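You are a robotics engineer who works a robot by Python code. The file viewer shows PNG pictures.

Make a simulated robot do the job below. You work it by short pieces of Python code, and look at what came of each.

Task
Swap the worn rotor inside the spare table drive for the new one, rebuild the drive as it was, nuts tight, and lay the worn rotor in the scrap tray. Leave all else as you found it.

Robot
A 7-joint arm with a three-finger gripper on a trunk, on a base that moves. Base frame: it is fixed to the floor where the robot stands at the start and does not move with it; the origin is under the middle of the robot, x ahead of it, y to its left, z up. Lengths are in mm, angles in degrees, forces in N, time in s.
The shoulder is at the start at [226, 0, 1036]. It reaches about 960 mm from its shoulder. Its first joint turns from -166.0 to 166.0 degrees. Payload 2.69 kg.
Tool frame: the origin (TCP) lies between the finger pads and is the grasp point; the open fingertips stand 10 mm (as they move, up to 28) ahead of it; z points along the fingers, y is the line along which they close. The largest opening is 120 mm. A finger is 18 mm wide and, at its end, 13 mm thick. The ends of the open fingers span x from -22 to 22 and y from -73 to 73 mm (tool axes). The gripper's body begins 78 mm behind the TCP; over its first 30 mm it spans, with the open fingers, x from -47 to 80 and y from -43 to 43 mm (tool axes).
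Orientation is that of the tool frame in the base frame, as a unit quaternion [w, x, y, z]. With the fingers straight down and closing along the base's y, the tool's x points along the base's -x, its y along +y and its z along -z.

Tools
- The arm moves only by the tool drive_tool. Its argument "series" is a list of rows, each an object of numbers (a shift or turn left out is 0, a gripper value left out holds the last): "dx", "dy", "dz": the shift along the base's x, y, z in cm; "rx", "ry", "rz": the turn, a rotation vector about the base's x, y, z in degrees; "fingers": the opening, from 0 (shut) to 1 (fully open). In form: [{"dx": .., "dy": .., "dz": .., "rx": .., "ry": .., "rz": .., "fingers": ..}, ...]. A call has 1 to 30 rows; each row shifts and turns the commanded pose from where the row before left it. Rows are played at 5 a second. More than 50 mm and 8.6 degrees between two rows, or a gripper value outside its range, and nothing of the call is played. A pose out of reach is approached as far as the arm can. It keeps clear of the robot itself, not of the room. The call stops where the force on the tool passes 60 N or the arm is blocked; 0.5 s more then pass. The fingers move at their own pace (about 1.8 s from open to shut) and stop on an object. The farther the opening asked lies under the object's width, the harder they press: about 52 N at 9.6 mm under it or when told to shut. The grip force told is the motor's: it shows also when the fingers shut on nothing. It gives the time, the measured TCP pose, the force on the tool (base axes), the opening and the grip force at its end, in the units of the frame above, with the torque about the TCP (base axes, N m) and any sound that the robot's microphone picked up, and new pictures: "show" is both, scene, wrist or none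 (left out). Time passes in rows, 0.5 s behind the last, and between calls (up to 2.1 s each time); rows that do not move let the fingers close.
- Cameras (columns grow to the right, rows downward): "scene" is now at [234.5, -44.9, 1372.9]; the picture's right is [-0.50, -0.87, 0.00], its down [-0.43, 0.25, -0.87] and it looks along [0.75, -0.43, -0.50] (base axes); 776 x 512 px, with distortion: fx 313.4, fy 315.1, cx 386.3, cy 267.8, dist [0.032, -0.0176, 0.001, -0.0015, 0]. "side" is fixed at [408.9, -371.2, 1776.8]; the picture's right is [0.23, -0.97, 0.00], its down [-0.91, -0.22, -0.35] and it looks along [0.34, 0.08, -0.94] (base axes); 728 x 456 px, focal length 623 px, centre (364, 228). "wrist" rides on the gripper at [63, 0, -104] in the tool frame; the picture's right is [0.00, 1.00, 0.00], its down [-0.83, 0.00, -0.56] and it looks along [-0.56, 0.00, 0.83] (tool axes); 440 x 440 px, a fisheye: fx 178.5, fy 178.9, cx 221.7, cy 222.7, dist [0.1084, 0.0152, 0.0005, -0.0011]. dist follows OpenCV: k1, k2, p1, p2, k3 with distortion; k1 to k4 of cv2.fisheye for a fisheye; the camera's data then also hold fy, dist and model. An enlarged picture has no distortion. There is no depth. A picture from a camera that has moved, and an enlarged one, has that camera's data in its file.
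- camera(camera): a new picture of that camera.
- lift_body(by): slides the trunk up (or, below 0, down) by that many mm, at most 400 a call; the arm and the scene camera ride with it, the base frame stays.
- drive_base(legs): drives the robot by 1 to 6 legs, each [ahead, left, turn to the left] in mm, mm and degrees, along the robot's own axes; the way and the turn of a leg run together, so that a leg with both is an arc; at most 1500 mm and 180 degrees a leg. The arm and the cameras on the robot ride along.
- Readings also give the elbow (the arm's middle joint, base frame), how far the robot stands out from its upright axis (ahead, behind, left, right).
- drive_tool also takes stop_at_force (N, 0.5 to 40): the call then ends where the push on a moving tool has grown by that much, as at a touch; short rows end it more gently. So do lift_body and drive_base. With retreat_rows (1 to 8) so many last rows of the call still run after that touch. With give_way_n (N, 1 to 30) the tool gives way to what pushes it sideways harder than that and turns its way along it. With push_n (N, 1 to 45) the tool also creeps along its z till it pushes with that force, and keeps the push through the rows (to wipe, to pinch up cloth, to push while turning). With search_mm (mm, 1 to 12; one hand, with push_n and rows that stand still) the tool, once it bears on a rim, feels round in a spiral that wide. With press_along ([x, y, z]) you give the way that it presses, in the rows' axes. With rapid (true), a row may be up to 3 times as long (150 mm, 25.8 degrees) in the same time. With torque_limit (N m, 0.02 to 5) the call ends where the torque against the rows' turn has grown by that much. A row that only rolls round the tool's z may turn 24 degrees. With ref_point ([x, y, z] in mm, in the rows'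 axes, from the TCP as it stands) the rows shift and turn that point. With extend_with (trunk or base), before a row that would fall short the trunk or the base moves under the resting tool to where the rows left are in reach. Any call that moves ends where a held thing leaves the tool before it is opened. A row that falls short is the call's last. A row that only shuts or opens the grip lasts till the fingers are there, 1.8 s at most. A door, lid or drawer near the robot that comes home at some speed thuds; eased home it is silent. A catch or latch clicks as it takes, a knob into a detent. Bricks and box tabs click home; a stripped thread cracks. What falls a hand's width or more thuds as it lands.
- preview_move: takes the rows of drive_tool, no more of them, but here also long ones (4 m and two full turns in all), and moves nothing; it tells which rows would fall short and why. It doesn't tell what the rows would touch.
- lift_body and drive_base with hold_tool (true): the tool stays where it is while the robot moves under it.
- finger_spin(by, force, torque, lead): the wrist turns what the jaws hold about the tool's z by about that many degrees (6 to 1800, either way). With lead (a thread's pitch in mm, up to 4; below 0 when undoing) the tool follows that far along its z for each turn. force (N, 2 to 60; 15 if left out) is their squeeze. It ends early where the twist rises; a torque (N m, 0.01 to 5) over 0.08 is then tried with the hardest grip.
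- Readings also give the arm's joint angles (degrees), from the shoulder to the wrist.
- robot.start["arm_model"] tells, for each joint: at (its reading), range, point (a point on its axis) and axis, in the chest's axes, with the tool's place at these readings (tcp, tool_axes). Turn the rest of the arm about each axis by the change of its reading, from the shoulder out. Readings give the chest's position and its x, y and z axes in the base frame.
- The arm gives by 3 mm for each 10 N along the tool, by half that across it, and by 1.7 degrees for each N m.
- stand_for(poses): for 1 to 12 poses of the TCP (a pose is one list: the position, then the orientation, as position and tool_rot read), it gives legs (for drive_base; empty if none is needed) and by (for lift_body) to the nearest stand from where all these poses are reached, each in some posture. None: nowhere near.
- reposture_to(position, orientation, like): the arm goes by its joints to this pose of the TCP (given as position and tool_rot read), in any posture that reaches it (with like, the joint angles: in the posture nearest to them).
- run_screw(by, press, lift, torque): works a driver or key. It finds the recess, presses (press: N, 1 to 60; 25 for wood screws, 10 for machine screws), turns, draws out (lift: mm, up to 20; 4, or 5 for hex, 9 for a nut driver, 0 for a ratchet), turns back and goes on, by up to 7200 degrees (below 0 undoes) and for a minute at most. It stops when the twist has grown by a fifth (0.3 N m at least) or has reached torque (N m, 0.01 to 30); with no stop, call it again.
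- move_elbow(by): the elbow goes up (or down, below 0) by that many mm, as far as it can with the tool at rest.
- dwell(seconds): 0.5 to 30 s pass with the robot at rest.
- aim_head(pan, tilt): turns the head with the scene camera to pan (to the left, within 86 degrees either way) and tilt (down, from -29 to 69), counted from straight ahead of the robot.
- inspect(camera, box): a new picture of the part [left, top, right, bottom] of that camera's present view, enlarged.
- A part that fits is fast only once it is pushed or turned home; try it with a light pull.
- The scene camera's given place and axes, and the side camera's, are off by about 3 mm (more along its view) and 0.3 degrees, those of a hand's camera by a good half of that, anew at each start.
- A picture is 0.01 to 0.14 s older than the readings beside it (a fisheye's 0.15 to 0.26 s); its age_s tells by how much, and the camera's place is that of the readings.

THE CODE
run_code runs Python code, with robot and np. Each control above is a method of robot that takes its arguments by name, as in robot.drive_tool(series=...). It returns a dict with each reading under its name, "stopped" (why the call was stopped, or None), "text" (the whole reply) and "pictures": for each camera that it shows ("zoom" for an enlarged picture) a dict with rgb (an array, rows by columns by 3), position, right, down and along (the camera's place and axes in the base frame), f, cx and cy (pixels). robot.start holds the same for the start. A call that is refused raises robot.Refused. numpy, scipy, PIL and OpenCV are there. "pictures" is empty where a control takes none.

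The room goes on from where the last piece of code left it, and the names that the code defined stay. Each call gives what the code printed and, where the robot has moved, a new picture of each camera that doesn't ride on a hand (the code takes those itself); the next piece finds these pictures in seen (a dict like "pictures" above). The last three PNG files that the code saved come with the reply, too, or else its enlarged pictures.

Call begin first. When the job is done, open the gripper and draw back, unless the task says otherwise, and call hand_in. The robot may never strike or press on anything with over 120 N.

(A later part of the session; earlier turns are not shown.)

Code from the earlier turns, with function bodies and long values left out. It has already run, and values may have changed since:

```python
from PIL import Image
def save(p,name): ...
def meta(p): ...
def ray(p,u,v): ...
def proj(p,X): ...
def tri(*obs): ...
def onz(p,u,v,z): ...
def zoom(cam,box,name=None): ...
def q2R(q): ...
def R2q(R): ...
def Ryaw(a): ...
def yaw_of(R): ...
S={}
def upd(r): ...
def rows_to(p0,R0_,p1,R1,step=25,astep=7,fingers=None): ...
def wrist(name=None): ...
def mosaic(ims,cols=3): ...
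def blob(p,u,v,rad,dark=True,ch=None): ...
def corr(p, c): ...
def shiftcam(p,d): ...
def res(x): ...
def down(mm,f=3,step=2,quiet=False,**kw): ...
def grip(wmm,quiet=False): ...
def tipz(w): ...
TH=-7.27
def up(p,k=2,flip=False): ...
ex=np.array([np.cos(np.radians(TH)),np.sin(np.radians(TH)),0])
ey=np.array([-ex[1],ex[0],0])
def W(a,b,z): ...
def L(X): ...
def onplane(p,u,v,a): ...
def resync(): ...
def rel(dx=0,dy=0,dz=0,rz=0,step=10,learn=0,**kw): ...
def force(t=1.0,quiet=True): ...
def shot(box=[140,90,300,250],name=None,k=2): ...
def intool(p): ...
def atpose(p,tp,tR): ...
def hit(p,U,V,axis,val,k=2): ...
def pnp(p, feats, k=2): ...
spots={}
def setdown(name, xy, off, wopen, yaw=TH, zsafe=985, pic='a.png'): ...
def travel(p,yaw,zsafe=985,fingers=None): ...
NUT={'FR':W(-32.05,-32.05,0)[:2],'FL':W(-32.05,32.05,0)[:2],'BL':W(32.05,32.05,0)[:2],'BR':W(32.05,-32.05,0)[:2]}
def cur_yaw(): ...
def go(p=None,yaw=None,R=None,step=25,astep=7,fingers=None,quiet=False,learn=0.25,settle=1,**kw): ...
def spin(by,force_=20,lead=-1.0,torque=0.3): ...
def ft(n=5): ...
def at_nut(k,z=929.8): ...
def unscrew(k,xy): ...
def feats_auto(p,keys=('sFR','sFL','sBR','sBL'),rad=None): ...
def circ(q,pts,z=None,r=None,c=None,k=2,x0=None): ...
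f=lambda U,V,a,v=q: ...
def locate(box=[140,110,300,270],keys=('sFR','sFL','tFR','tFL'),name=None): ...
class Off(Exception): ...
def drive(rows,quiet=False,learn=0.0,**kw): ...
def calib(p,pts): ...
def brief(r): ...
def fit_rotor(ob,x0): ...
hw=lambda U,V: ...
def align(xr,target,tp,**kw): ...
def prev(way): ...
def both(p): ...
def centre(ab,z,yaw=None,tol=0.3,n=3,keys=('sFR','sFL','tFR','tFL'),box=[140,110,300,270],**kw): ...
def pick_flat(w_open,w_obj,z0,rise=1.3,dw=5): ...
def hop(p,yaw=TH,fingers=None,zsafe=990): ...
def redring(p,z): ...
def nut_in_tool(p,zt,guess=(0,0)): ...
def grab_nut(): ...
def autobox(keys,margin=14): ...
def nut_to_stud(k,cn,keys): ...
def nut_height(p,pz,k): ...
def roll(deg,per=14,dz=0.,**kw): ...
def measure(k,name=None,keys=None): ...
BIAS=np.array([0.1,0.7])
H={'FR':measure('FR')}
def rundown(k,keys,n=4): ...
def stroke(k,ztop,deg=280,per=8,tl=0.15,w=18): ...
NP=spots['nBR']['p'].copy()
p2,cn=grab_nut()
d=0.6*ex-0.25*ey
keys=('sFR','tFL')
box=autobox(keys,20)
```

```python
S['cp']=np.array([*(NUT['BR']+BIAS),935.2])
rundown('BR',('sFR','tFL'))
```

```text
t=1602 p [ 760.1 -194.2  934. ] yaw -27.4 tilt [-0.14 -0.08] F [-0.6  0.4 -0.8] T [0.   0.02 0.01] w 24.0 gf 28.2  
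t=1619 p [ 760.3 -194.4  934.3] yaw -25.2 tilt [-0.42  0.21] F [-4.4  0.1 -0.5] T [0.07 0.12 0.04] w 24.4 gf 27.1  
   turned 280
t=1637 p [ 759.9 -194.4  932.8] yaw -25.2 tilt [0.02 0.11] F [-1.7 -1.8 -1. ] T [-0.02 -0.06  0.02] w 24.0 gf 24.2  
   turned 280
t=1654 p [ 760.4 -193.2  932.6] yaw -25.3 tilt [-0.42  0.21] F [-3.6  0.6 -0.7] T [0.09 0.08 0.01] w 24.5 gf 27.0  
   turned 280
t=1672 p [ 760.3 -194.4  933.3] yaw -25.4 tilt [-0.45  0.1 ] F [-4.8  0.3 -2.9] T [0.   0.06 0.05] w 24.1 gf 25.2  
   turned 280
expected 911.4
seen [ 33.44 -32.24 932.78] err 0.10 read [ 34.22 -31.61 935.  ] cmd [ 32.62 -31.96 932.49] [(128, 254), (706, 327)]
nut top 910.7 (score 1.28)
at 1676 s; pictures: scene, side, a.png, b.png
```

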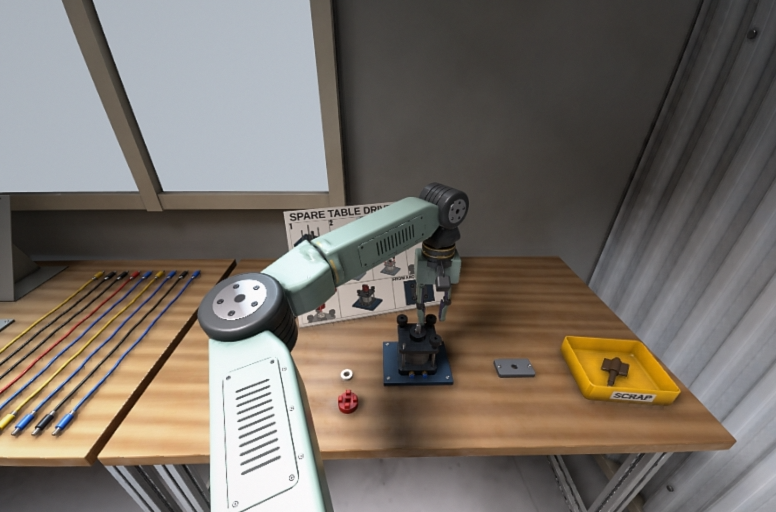

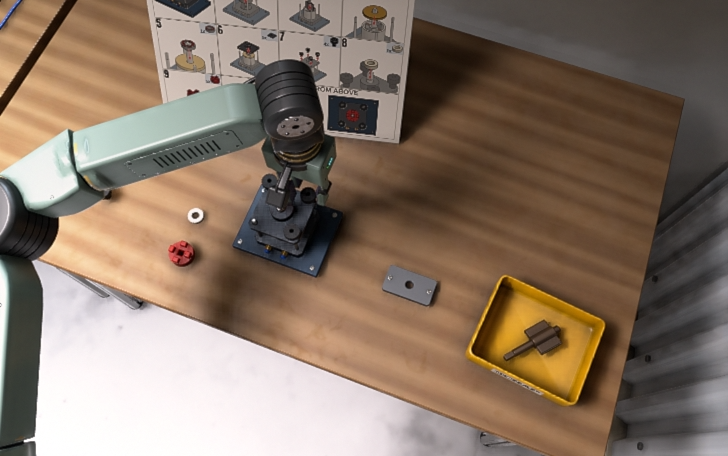

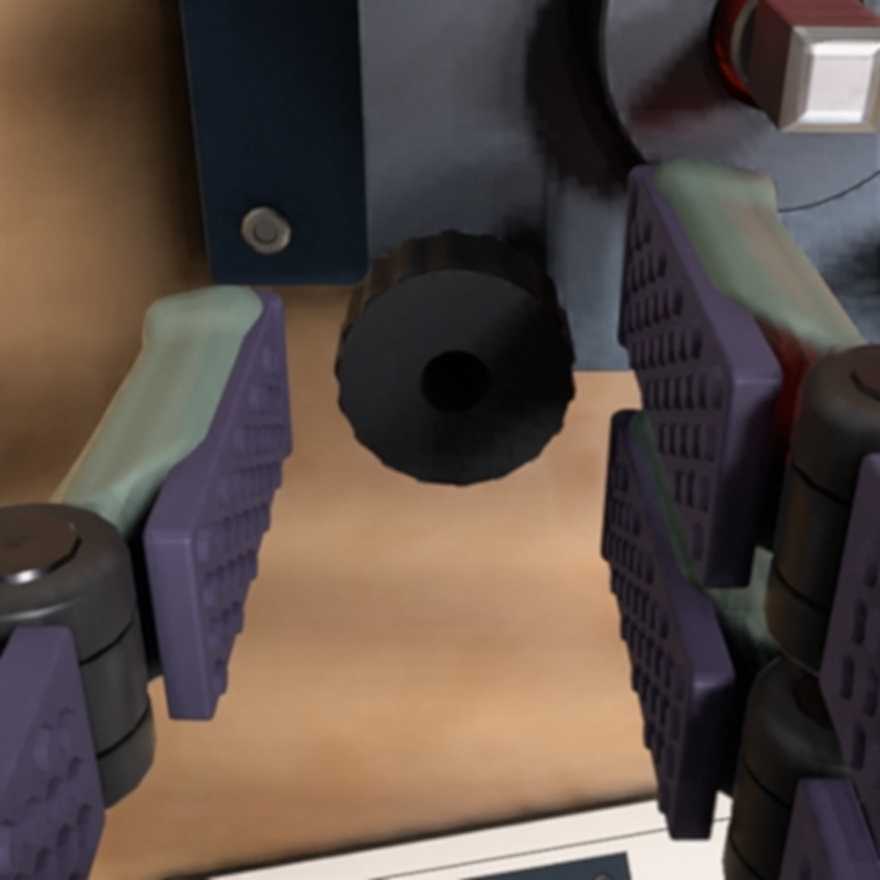

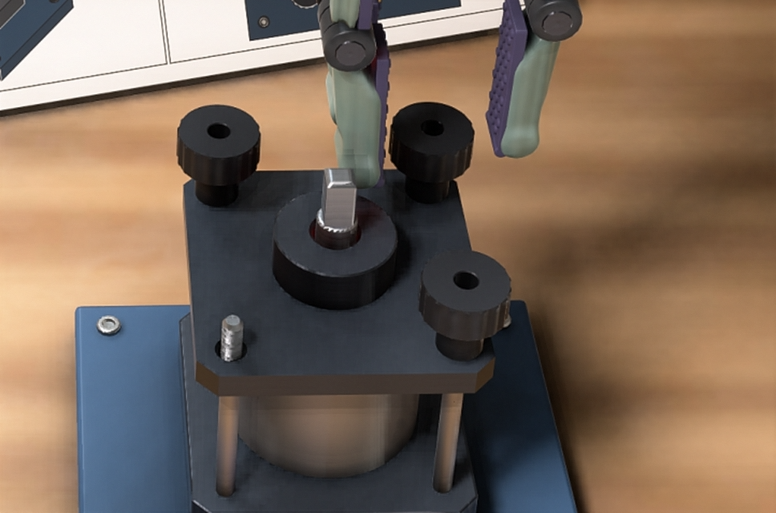

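```python
resync()
rel(dz=20,step=4,quiet=True,stop_at_force=3)
NP=spots['nFL']['p'].copy()
hop([NP[0],NP[1],862],fingers=36/120)
p2,cn=grab_nut(); Image.fromarray(up(p2)).save('c.png')
p1=nut_to_stud('FL',cn,('sFR','sFL'))
```

```text
t=1687 p [718.9 160.9 860.8] yaw -7.6 tilt [-0.23  0.02] F [0.1 0.2 0.1] T [ 0.    0.   -0.01] w 36.1 gf 0.0  
nut at [-0.8  0.2] score 1.46
nut at [-0.28  0.5 ] score 1.67
t=1694 p [720.8 160.5 846.2] yaw -7.1 tilt [ 0.46 -0.03] F [0.24 0.37 0.1 ] T [-0.02 -0.01  0.02] w 24.1 gf 26.5  
in hand [-0.1   0.25] score 1.85 w 24.1
t=1704 p [ 703.9 -123.7  951.2] yaw -7.1 tilt [ 0.46 -0.03] F [-0.2  0.1  0.4] T [-0.02 -0.01  0.03] w 24.1 gf 26.6  
seen [-32.58  31.73 950.46] err 0.10 read [-32.17  31.29 951.4 ] cmd [-32.1   31.65 951.05] [(171, 345), (741, 350)]
seen [-32.68  31.69 950.62] err 0.10 read [-32.17  31.29 951.5 ] cmd [-31.68  31.72 951.05] [(172, 345), (741, 350)]
seen [-31.6   31.69 950.36] err 0.07 read [-30.95  31.95 951.2 ] cmd [-31.15  31.83 951.05] [(170, 340), (741, 345)]
seen [-32.59  32.64 950.28] err 0.10 read [-31.83  31.74 950.8 ] cmd [-31.7   31.94 951.05] [(167, 345), (737, 350)]
t=1713 p [ 703.9 -123.   934.8] yaw -7.1 tilt [ 0.46 -0.03] F [-0.5 -0.5 -2.2] T [-0.02 -0.01 -0.04] w 24.1 gf 27.0 STOP:stopped in row 25: the force on the tool changed by as much as was ask 
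t=1714 p [ 703.2 -122.7  937.4] yaw -7.1 tilt [ 0.57 -0.04] F [ 0.8  -0.43 -1.44] T [ 0.02 -0.05  0.02] w 24.1 gf 26.9  
seen [-32.44  31.94 935.85] err 0.10 read [-32.68  32.13 937.4 ] cmd [-32.05  31.91 934.8 ] [(146, 357), (748, 362)]
at 1715 s; pictures: scene, side, c.png, a.png, b.png
```

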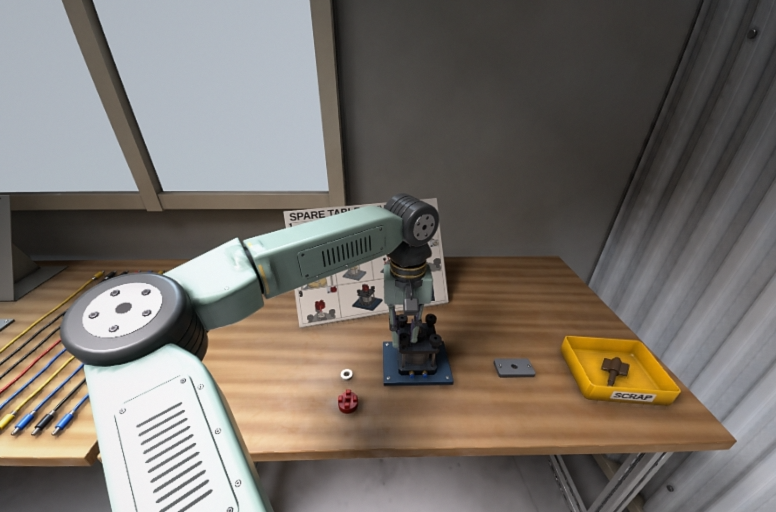

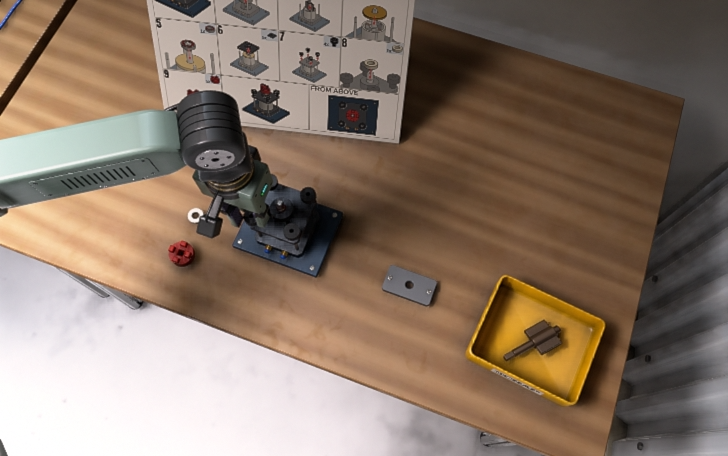

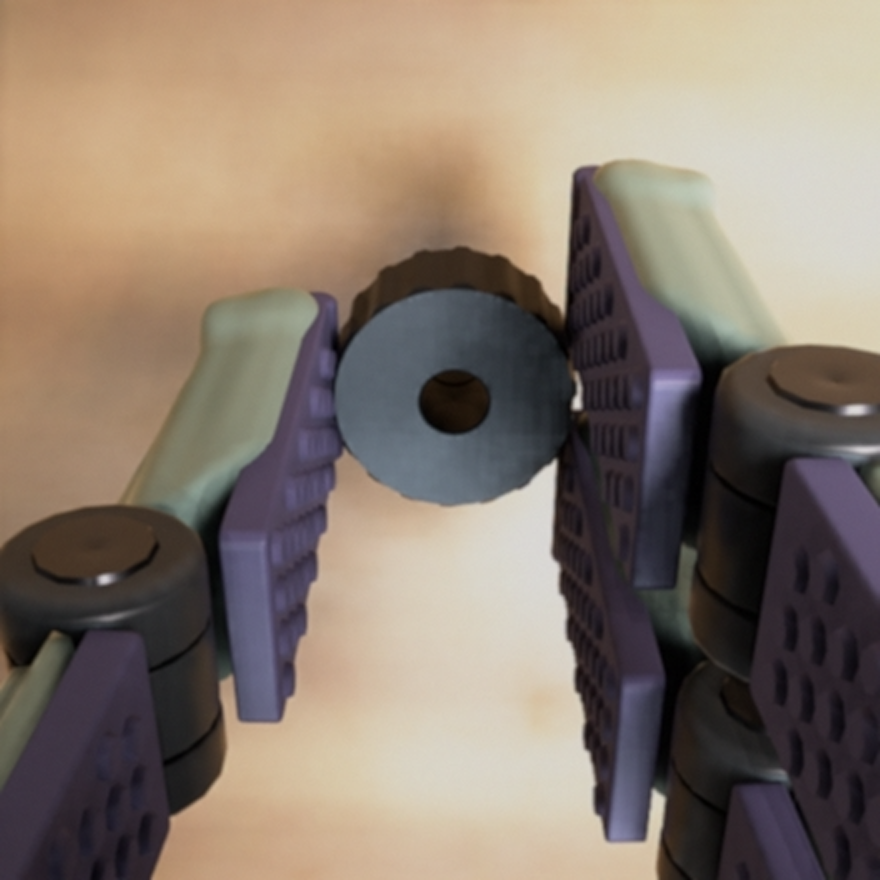

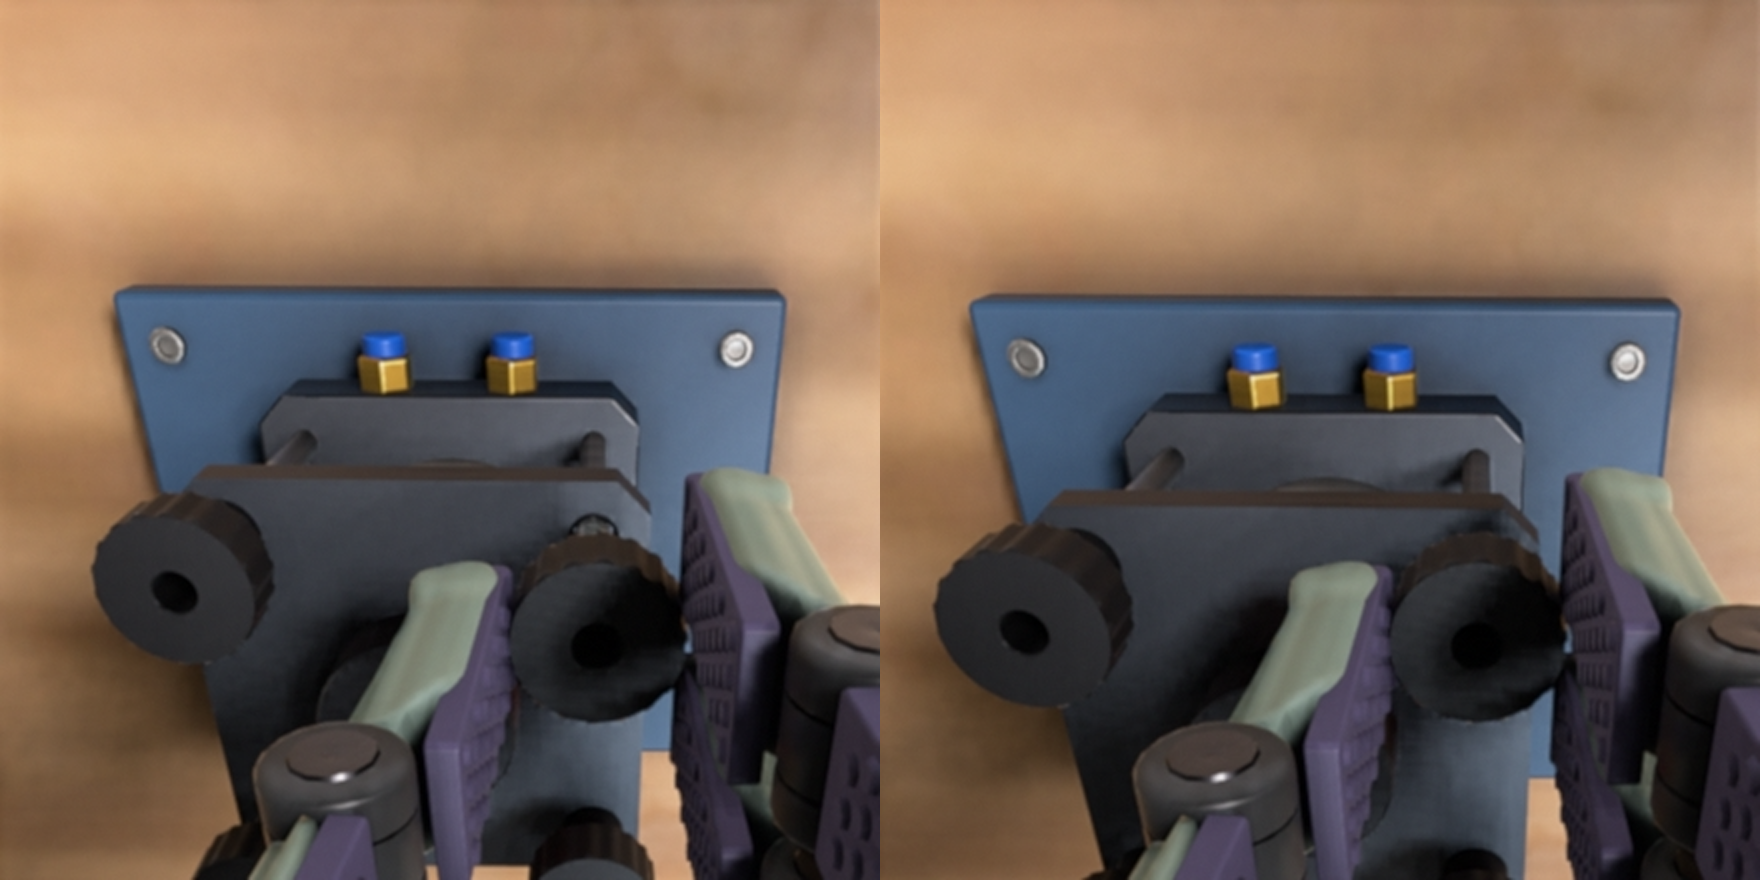

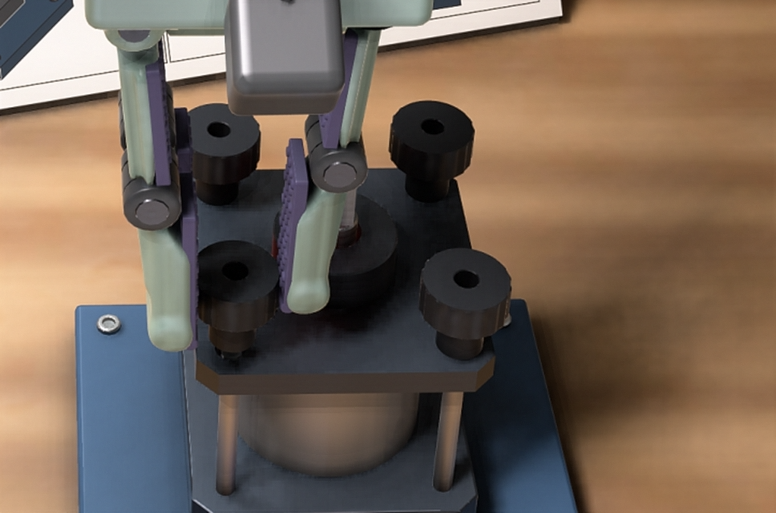

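```python
S['cp']=np.array([*(NUT['FL']+BIAS),935.6])
rundown('FL',('sFR','sFL'))
def slow(k,ztop,tl=0.2,deg=280):
    if S['r']['grip_width']<31: grip(33,True)
    roll(255-cur_yaw())
    S['cp'][2]=S['p'][2]
    go([*(NUT[k]+BIAS),ztop+20.5],yaw=255,quiet=True,step=3,learn=0.0)
    assert 928.8<S['p'][2]<ztop+24, S['p']
    grip(26,True); grip(19,True); r=grip(0,True); assert r['grip_width']>22, 'no nut'
    y0=cur_yaw()
    while y0-cur_yaw()<deg-1:
        r=drive([dict(rz=-2.5,dz=-2.5/3600)]*14,quiet=True,torque_limit=tl)
        print('   at %.0f'%(y0-cur_yaw()),'T',r['wrist_torque'],'F',r['contact_force'],r['stopped'] or '',[l for l in r['text'].split('\n') if 'sound' in l or 'heard' in l])
        if r['stopped'] or r['wrist_torque'][2]>tl+0.05: return y0-cur_yaw(),True
    return y0-cur_yaw(),False
print(slow('FL',911.2))
```

```text
t=1716 p [ 704.5 -122.5  935.2] yaw -26.8 tilt [ 0.53 -0.24] F [-0.5 -0.1 -0.8] T [-0.02  0.    0.  ] w 24.1 gf 26.7  
t=1733 p [ 703.3 -123.8  934.7] yaw -25.0 tilt [0.02 0.11] F [-1.4  0.4 -2.8] T [ 0.02 -0.07 -0.04] w 24.0 gf 25.7  
   turned 280
t=1751 p [ 704.5 -122.3  932.9] yaw -25.2 tilt [-0.22  0.05] F [-0.9  0.8 -2. ] T [ 0.   -0.02 -0.04] w 23.8 gf 26.4  
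   turned 280
t=1768 p [ 703.9 -124.3  932.5] yaw -25.0 tilt [-0.36 -0.04] F [-0.2 -1.2  0.4] T [0.01 0.04 0.03] w 24.4 gf 27.1  
   turned 280
t=1785 p [ 704.4 -121.9  932.4] yaw -25.2 tilt [-0.36 -0.04] F [-1.8 -1.1 -5.3] T [ 0.02 -0.01  0.04] w 24.1 gf 24.8  
   turned 280
expected 911.4
seen [-32.03  32.12 933.95] err 0.04 read [-32.4   33.08 933.8 ] cmd [-32.12  32.33 932.22] [(179, 363), (754, 364)]
nut top 911.1 (score 1.80)
   at 35 T [0.02, -0.03, 0.01] F [-0.9, 1.1, -0.3]  []
   at 70 T [0.0, -0.02, 0.03] F [-3.4, 0.3, -0.8]  []
   at 105 T [0.04, -0.02, 0.0] F [-1.1, 3.8, -1.0]  []
   at 140 T [-0.04, 0.01, 0.01] F [-1.3, 3.7, -0.5]  []
   at 175 T [0.07, -0.06, 0.04] F [3.0, 3.4, 0.1]  []
   at 210 T [-0.11, -0.28, 0.01] F [2.0, 3.1, -0.7]  []
   at 245 T [0.03, 0.01, -0.02] F [2.8, 0.2, -0.6]  []
   at 280 T [0.02, 0.0, 0.05] F [3.2, -0.1, 0.1]  []
(280.0, False)
at 1822 s; pictures: scene, side, a.png, b.png
```

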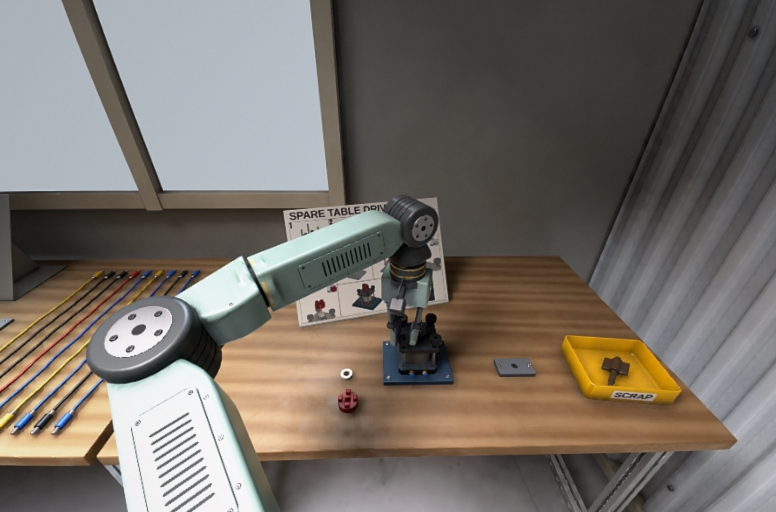

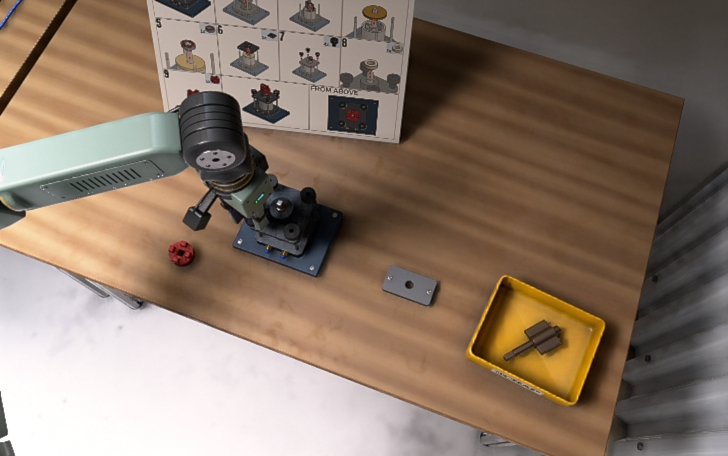

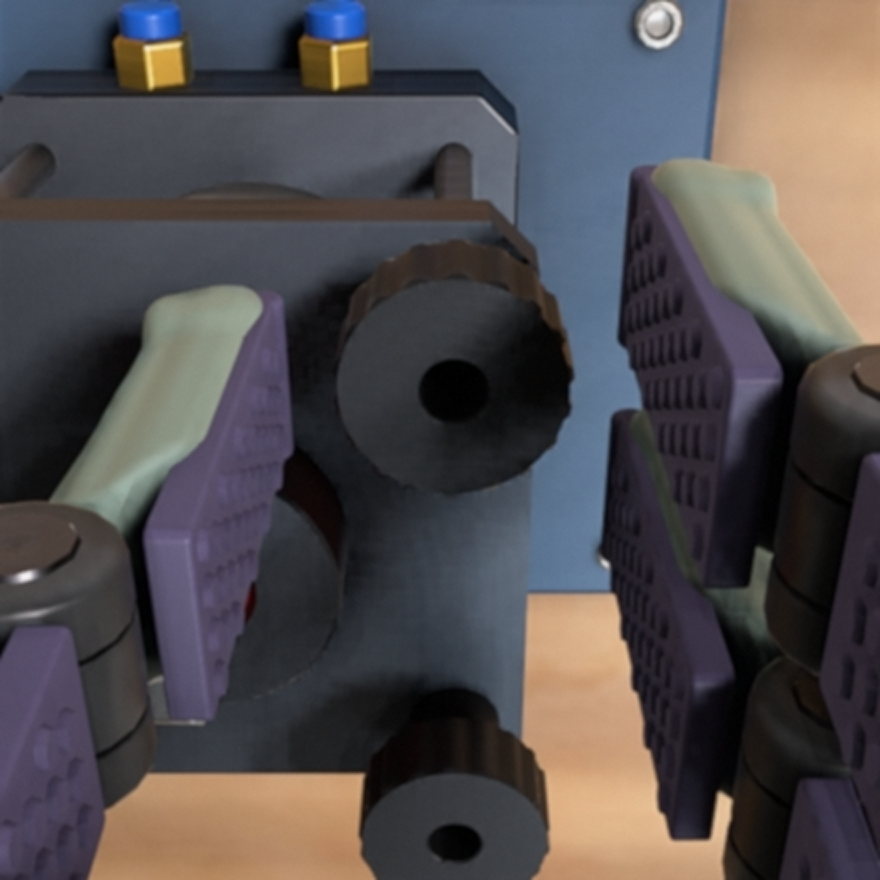

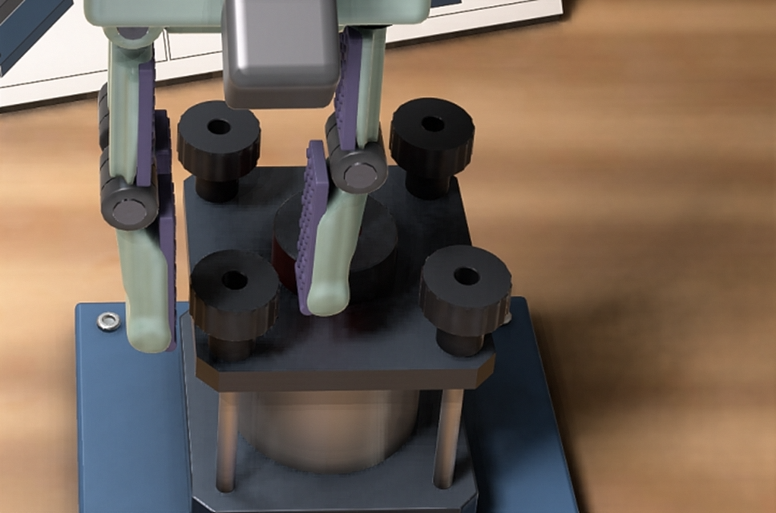

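```python
import inspect as _i
print(S['p'],cur_yaw())
print(S['r']['text'])
```

```text
[ 705.3 -123.1  931.6] -24.99999999999999
time: 1822.3
position: [705.3, -123.1, 931.6]
tool_rot: [0.002, 0.216, 0.976, 0.0]
contact_force: [3.2, -0.1, 0.1]
wrist_torque: [0.02, 0.0, 0.05]
grip_width: 24.6
grasp_force: 49.8
joint angles: [-38.1, 100.4, 79.2, 101.7, 77.7, 98.1, 139.1]
elbow: [530.3, 186.9, 1107.9]
joints allow a turn about the tool's z of: [30.0, -320.0]
trunk travel left (down, up): [-614.0, -1.0]
robot x, y, heading: [-1.3, -1.1, 0.0]
stands out: [754.0, 306.0, 306.0, 306.0]
chest position: [126.1, -1.2, 1036.8]
chest axes: [[1.0, -0.0037, -0.0004], [0.0037, 1.0, 0.0001], [0.0004, -0.0001, 1.0]]
head pan, tilt: [-8.0, 32.1]
stops so far: 1, the hardest at 62 N
at 1822 s; pictures: none, as the robot has not moved
```

```python
print(slow('FL',910.6,tl=0.2))
print(S['p'],cur_yaw())
```

```text
at 35 T [0.0, -0.04, 0.03] F [-1.1, -0.2, -2.4]  []
   at 70 T [0.02, -0.05, 0.05] F [0.1, -0.6, -1.1]  []
   at 105 T [-0.02, -0.02, 0.1] F [-1.6, 3.1, -1.8]  []
   at 140 T [0.04, -0.12, 0.12] F [0.2, 0.7, -2.6]  []
   at 175 T [0.02, 0.0, 0.19] F [3.6, -0.5, -1.4]  []
   at 210 T [0.05, -0.03, 0.21] F [2.5, -1.3, -0.3]  []
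   at 245 T [0.01, 0.0, 0.23] F [-1.1, -0.6, -1.6]  []
t=1856 p [ 704.4 -122.4  928.5] yaw 3.0 tilt [-0.23  0.11] F [-1.3  1.   0.6] T [ 0.03 -0.01 -0.09] w 24.0 gf 49.8 STOP:stopped in row 5: the torque grew by the amount asked; the commanded p 
   at 252 T [0.03, -0.01, -0.09] F [-1.3, 1.0, 0.6] stopped in row 5: the torque grew by the amount asked; the commanded pose is now the measured one []
(252.02105290130774, True)
[ 704.4 -122.4  928.5] 2.978947098692256
at 1856 s; pictures: scene, side
```

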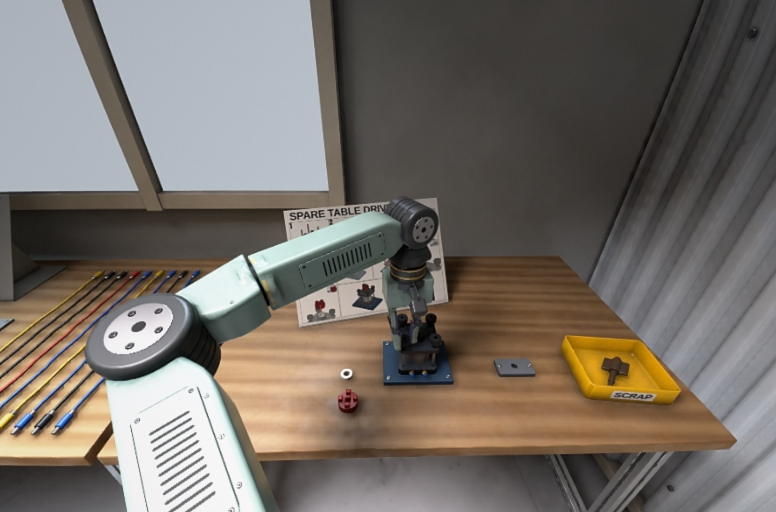

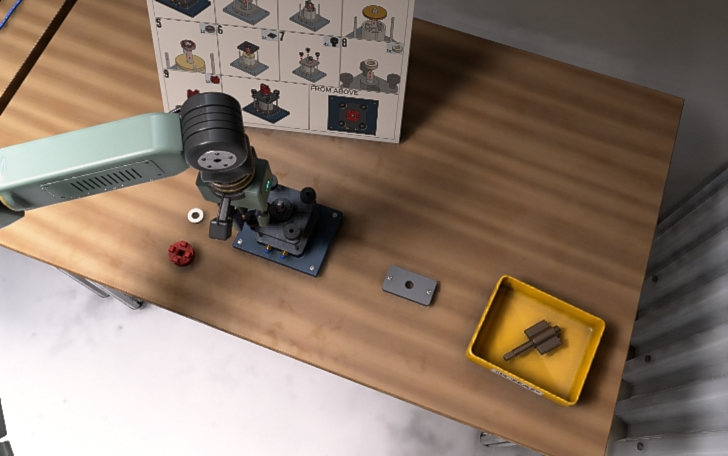

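```python
print(S['r']['text'])
grip(34); resync()
print(ft(2))
go([*NUT['FL'],931],yaw=TH,step=3,astep=4)
h=measure('FL','a.png')
zoom('scene',[380,300,460,390],'b.png')
```

```text
time: 1856.3
position: [704.4, -122.4, 928.5]
tool_rot: [-0.002, -0.026, 1.0, 0.001]
contact_force: [-1.3, 1.0, 0.6]
wrist_torque: [0.03, -0.01, -0.09]
grip_width: 24.0
grasp_force: 49.8
joint angles: [-38.1, 101.2, 80.3, 101.6, 76.9, 97.2, 111.5]
elbow: [525.4, 184.8, 1110.3]
joints allow a turn about the tool's z of: [60.0, -290.0]
trunk travel left (down, up): [-613.0, 0.0]
robot x, y, heading: [-1.3, -1.1, 0.0]
stands out: [753.0, 306.0, 306.0, 306.0]
chest position: [125.0, -1.1, 1037.2]
chest axes: [[1.0, -0.0037, 0.0], [0.0037, 1.0, 0.0], [0.0, 0.0, 1.0]]
head pan, tilt: [-8.0, 32.1]
stops so far: 1, the hardest at 62 N
stopped in row 5: the torque grew by the amount asked; the commanded pose is now the measured one
t=1858 p [ 704.4 -122.4  928.4] yaw 3.6 tilt [-0.    0.11] F [-0.58  0.08 -0.14] T [-0.01 -0.03  0.02] w 33.4 gf 0.4  
(array([-0.17, -0.04,  0.03]), array([ 0.03, -0.01,  0.01]))
t=1859 p [ 702.9 -123.9  931.7] yaw -7.5 tilt [-0.11  0.12] F [-1.  -0.3  0.2] T [ 0.01 -0.01  0.03] w 33.4 gf 0.0  
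seen [-32.34  30.95 931.7 ] err 0.10 read [-33.04  30.98 931.9 ] cmd [-32.3   31.78 931.33] [(172, 363), (749, 365)]
nut top 909.6 (score 1.73)
at 1861 s; pictures: scene, side, a.png, b.png
```

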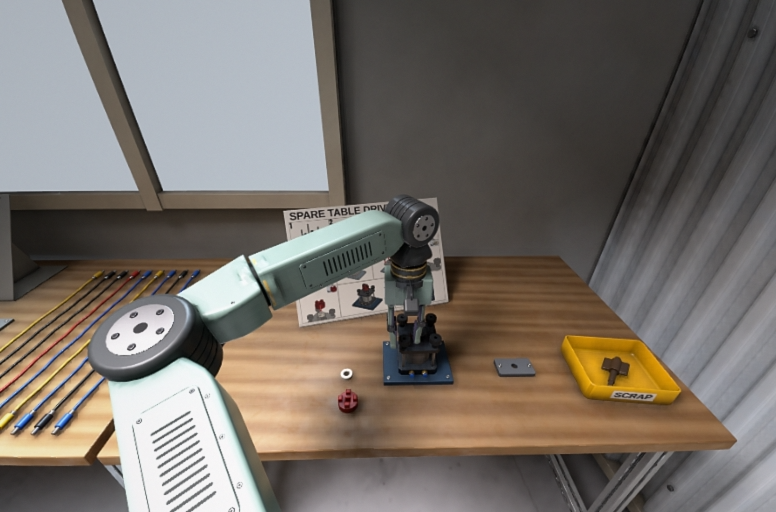

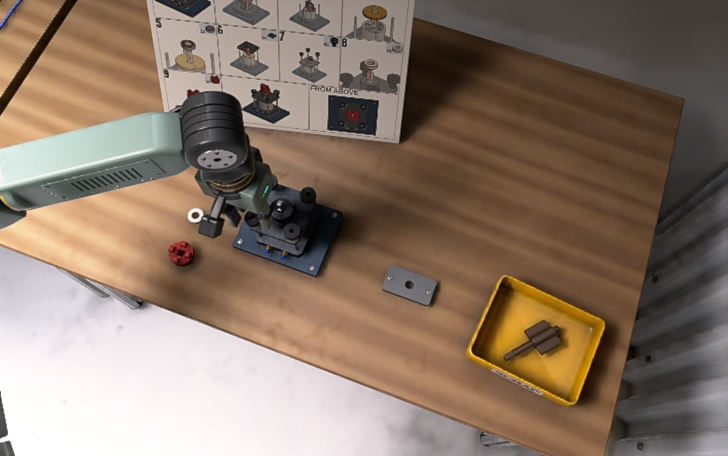

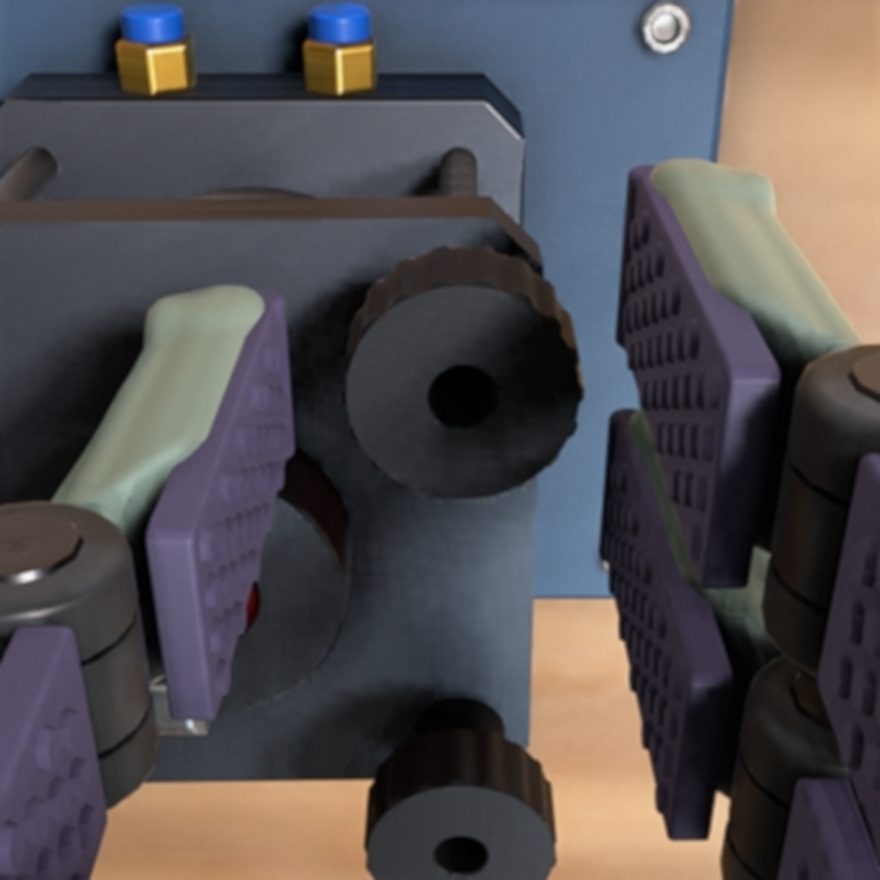

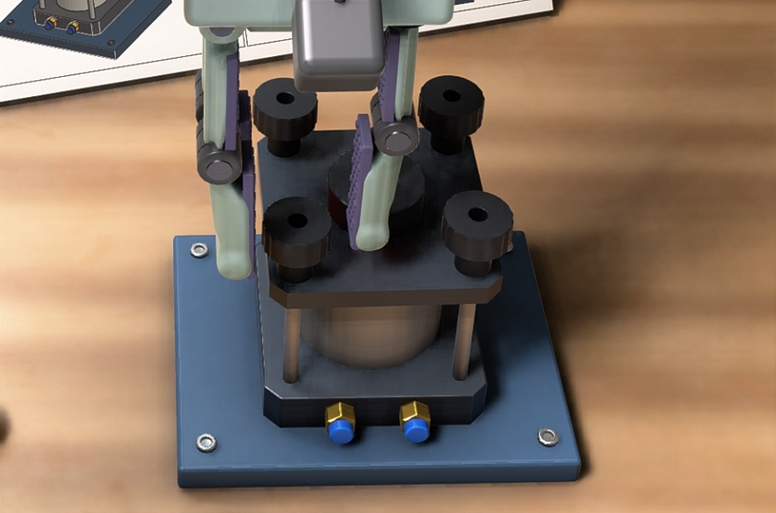

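```python
def to_nut(k):
    if S['r']['grip_width']<31: grip(34,True)
    resync()
    go([S['cp'][0],S['cp'][1],956],step=5,quiet=True,learn=0,stop_at_force=6)
    assert S['p'][2]>953, S['p']
    go([*NUT[k],956],yaw=TH,step=10,quiet=True)
    go([*NUT[k],946],yaw=TH,step=5,quiet=True,stop_at_force=4)
    r=go([*NUT[k],931],yaw=TH,step=3,stop_at_force=4,learn=0)
    assert not r['stopped']
to_nut('BR')
print(measure('BR','a.png'))
print(slow('BR',911.0,tl=0.2))
```

```text
t=1867 p [ 759.1 -194.3  931.9] yaw -7.5 tilt [0.24 0.1 ] F [-0.6  0.8  0.6] T [ 0.01  0.01 -0.04] w 33.4 gf 0.0  
seen [ 34.68 -33.21 937.62] err 1.96 read [ 31.63 -31.84 931.7 ] cmd [ 31.94 -32.   931.17] [(131, 245), (701, 218)]
nut top 918.9 (score 0.27)
918.860000000003
   at 35 T [0.04, -0.02, 0.1] F [-3.7, 1.4, 0.4]  []
   at 70 T [0.03, 0.0, 0.09] F [-3.7, 0.7, -0.4]  []
   at 105 T [-0.05, 0.04, 0.05] F [-1.7, -0.3, 0.2]  []
   at 140 T [-0.02, 0.05, 0.11] F [-0.8, 0.4, 0.3]  []
   at 175 T [-0.01, -0.02, 0.16] F [-1.2, 0.9, -0.1]  []
   at 210 T [0.01, 0.0, 0.14] F [-1.1, -3.0, 0.1]  []
   at 245 T [-0.02, 0.0, 0.2] F [-2.0, 0.1, -0.7]  []
   at 280 T [0.01, 0.07, 0.22] F [-2.1, -1.8, -0.1]  []
(280.0, False)
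at 1901 s; pictures: scene, side, a.png
```

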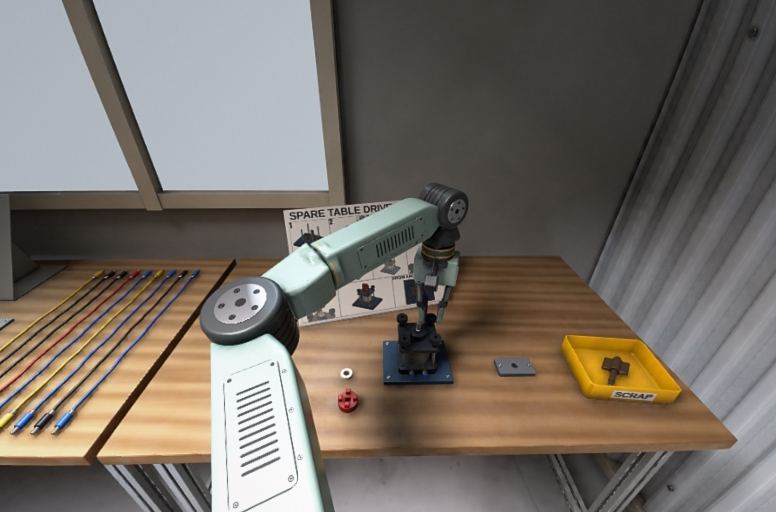

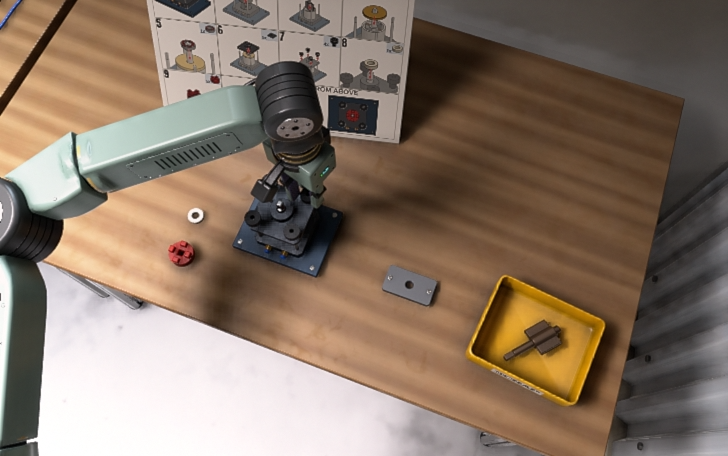

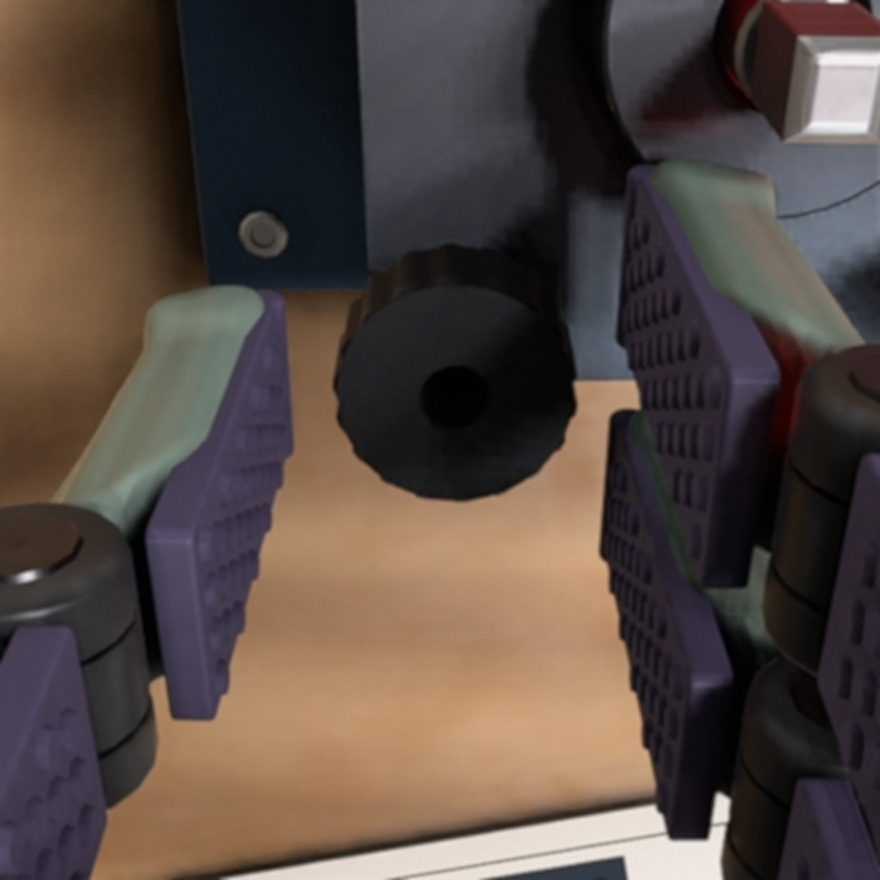

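```python
for i in range(3):
    r=upd(robot.dwell(seconds=1)); print(r['wrist_torque'],r['mean force'],r['grip_width'])
print(S['p'],cur_yaw())
def snug(k,ztop,tl=0.35,tmax=0.36,deg=280,n=6,wind=True,y_start=255):
    if wind:
        if S['r']['grip_width']<31: grip(33,True)
        roll(y_start-cur_yaw())
        S['cp'][2]=S['p'][2]
        go([*(NUT[k]+BIAS),ztop+20.5],yaw=y_start,quiet=True,step=3,learn=0.0)
        assert 928.8<S['p'][2]<ztop+24, S['p']
        grip(26,True); grip(19,True); r=grip(0,True); assert r['grip_width']>22, 'no nut'
    y0=cur_yaw()
    while y0-cur_yaw()<deg-1:
        r=drive([dict(rz=-2.5,dz=-2.5/3600)]*n,quiet=True,torque_limit=tl)
        print('   at %.0f'%(y0-cur_yaw()),'T',r['wrist_torque'],'F',r['contact_force'],'z',S['p'][2],'w',r['grip_width'],r['stopped'] or '',[l for l in r['text'].split('\n') if 'sound' in l or 'heard' in l])
        if r['stopped'] or r['wrist_torque'][2]>tmax: return y0-cur_yaw(),True
    return y0-cur_yaw(),False
print(snug('BR',910.2,deg=90))
```

```text
[0.1, -0.02, 0.05] [-1.69, -2.62, -0.03] 24.1
[0.19, -0.08, -0.08] [-1.92, -2.47, 0.22] 24.1
[0.18, -0.05, 0.0] [-1.85, -3.08, -0.03] 24.1
[ 759.4 -194.5  930.1] -24.99999999999999
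   at 15 T [-0.03, -0.09, 0.24] F [-4.4, 0.6, -0.2] z 929.9 w 24.5  []
   at 30 T [-0.01, -0.01, 0.25] F [-4.2, 0.7, 0.6] z 929.8 w 24.5  []
   at 45 T [0.02, 0.06, 0.42] F [-3.2, 0.5, -0.2] z 929.8 w 24.5  []
(45.00000000000003, True)
at 1919 s; pictures: scene, side
```

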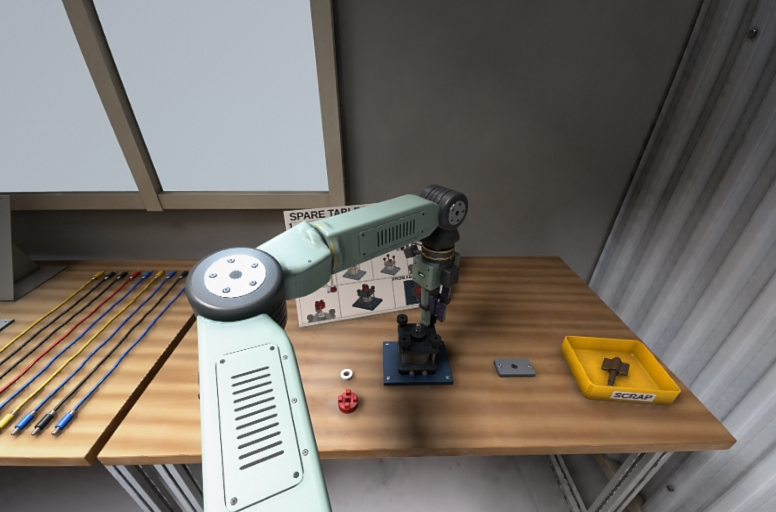

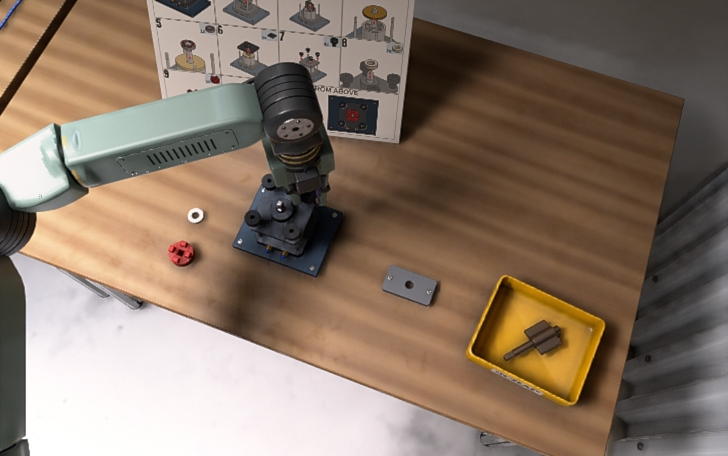

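```python
r=upd(robot.dwell(seconds=0.5)); print(r['wrist_torque'])
grip(34,True); resync()
go([*NUT['BR'],931],yaw=cur_yaw(),step=3,quiet=True,learn=0)
roll(TH-cur_yaw())
to_nut('FR')
def tighten(k,ztop,maxstrokes=3):
    tot=0
    for s in range(maxstrokes):
        if S['r']['grip_width']<31: grip(33,True)
        roll(255-cur_yaw())
        S['cp'][2]=S['p'][2]
        go([*(NUT[k]+BIAS),ztop+20.5-tot/360],yaw=255,quiet=True,step=3,learn=0.0)
        assert 928.8<S['p'][2]<ztop+24, S['p']
        grip(26,True); grip(19,True); r=grip(0,True); assert r['grip_width']>22, 'no nut'
        y0=cur_yaw(); T=0.1
        while y0-cur_yaw()<270:
            n=10 if T<0.15 else 4
            r=drive([dict(rz=-2.5,dz=-2.5/3600)]*n,quiet=True,torque_limit=0.35)
            T=r['wrist_torque'][2]
            print('   at %.0f'%(tot+y0-cur_yaw()),'T',r['wrist_torque'],'F',r['contact_force'],'z',S['p'][2],'w',r['grip_width'],r['stopped'] or '',[l for l in r['text'].split('\n') if 'sound' in l or 'heard' in l])
            if r['stopped'] or T>0.36: return tot+y0-cur_yaw(),True
        tot+=y0-cur_yaw()
    return tot,False
print(tighten('FR',911.2))
```

```text
[-0.02, 0.07, 0.36]
t=1931 p [ 694.8 -185.7  932. ] yaw -6.9 tilt [-0.11  0.12] F [ 0.2 -0.1 -0.2] T [ 0.03 -0.04  0.  ] w 33.9 gf 0.0  
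   at 25 T [-0.02, 0.05, 0.02] F [-1.1, 0.8, 0.7] z 930.7 w 23.8  []
   at 50 T [-0.07, -0.01, 0.05] F [1.9, 3.1, -0.2] z 930.6 w 23.8  []
   at 75 T [0.01, 0.01, 0.02] F [1.9, -0.4, -0.6] z 932.4 w 23.8  []
   at 100 T [-0.04, 0.0, 0.05] F [3.3, 1.0, -0.1] z 932.3 w 23.8  []
   at 125 T [-0.01, 0.06, 0.01] F [3.7, -1.7, 0.2] z 932.2 w 23.8  []
   at 150 T [0.07, -0.02, 0.01] F [3.2, -1.0, -0.8] z 932.1 w 23.8  []
   at 175 T [-0.04, 0.01, 0.03] F [3.2, -0.7, -0.1] z 931.3 w 23.8  []
   at 200 T [0.01, -0.06, 0.01] F [2.7, -0.3, -0.5] z 931.2 w 23.8  []
   at 225 T [-0.01, 0.0, 0.03] F [4.2, -3.9, 0.5] z 931.2 w 23.8  []
   at 250 T [0.03, -0.03, 0.02] F [0.7, -1.7, -0.7] z 930.4 w 23.8  []
   at 275 T [-0.03, 0.04, 0.02] F [-0.2, 0.1, 0.0] z 930.3 w 23.8  []
   at 300 T [-0.04, 0.04, -0.01] F [-0.1, 0.2, -0.5] z 932.4 w 23.8  []
   at 325 T [0.0, 0.0, 0.02] F [-0.1, -0.7, -0.2] z 932.4 w 23.8  []
   at 350 T [-0.02, -0.02, -0.03] F [0.3, 1.4, 0.7] z 931.2 w 23.8  []
   at 375 T [0.02, 0.01, 0.03] F [-0.3, 1.0, 0.2] z 931.1 w 23.8  []
   at 400 T [-0.08, -0.01, 0.0] F [3.2, 0.0, 0.2] z 931.0 w 23.8  []
   at 425 T [-0.01, 0.01, 0.02] F [3.9, 0.4, 0.0] z 931.0 w 23.8  []
   at 450 T [0.0, 0.06, 0.03] F [2.0, -1.2, 0.5] z 932.3 w 23.8  []
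   at 475 T [0.04, 0.01, 0.03] F [4.6, 0.6, -0.3] z 932.2 w 23.8  []
   at 500 T [-0.01, 0.05, 0.07] F [2.7, 0.4, -0.2] z 930.9 w 23.8  []
   at 525 T [0.23, 0.0, 0.12] F [3.0, -2.1, -0.8] z 930.8 w 23.8  []
   at 550 T [0.03, -0.01, 0.12] F [-0.7, 1.0, -0.3] z 930.8 w 23.8  []
   at 575 T [0.02, 0.0, 0.16] F [-0.8, 0.9, -0.1] z 930.7 w 23.9  []
   at 585 T [-0.04, 0.02, 0.16] F [0.0, 0.9, -0.5] z 930.6 w 23.9  []
   at 595 T [0.05, 0.01, 0.17] F [1.0, -0.6, -0.2] z 930.6 w 23.9  []
   at 605 T [0.05, 0.0, 0.16] F [-0.1, -0.4, -0.4] z 930.6 w 23.9  []
   at 615 T [-0.05, -0.02, 0.22] F [0.5, 2.6, 0.3] z 930.6 w 23.9  []
   at 625 T [0.01, -0.01, 0.17] F [-0.7, -0.3, 0.0] z 931.1 w 23.9  []
   at 635 T [-0.01, -0.04, 0.2] F [-0.1, 0.2, 0.7] z 931.1 w 23.9  []
   at 645 T [0.02, -0.02, 0.28] F [-0.1, 0.4, 0.1] z 931.0 w 23.9  []
   at 655 T [0.01, -0.02, 0.29] F [0.2, 3.2, 0.8] z 931.1 w 23.9  []
   at 665 T [0.04, 0.03, 0.22] F [0.0, 0.4, -0.9] z 930.6 w 23.9  []
   at 675 T [0.03, 0.05, 0.27] F [0.9, 0.8, -0.2] z 930.6 w 23.9  []
   at 685 T [0.01, -0.04, 0.3] F [3.9, -1.0, -0.3] z 930.5 w 23.9  []
   at 695 T [-0.01, 0.02, 0.34] F [4.2, -0.8, -1.2] z 930.5 w 23.9  []
   at 705 T [-0.01, -0.02, 0.35] F [2.7, -1.1, 0.3] z 930.5 w 23.9  []
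   at 715 T [-0.06, 0.01, 0.44] F [2.2, -1.0, 0.4] z 930.5 w 23.9  []
(715.0, True)
at 2026 s; pictures: scene, side
```

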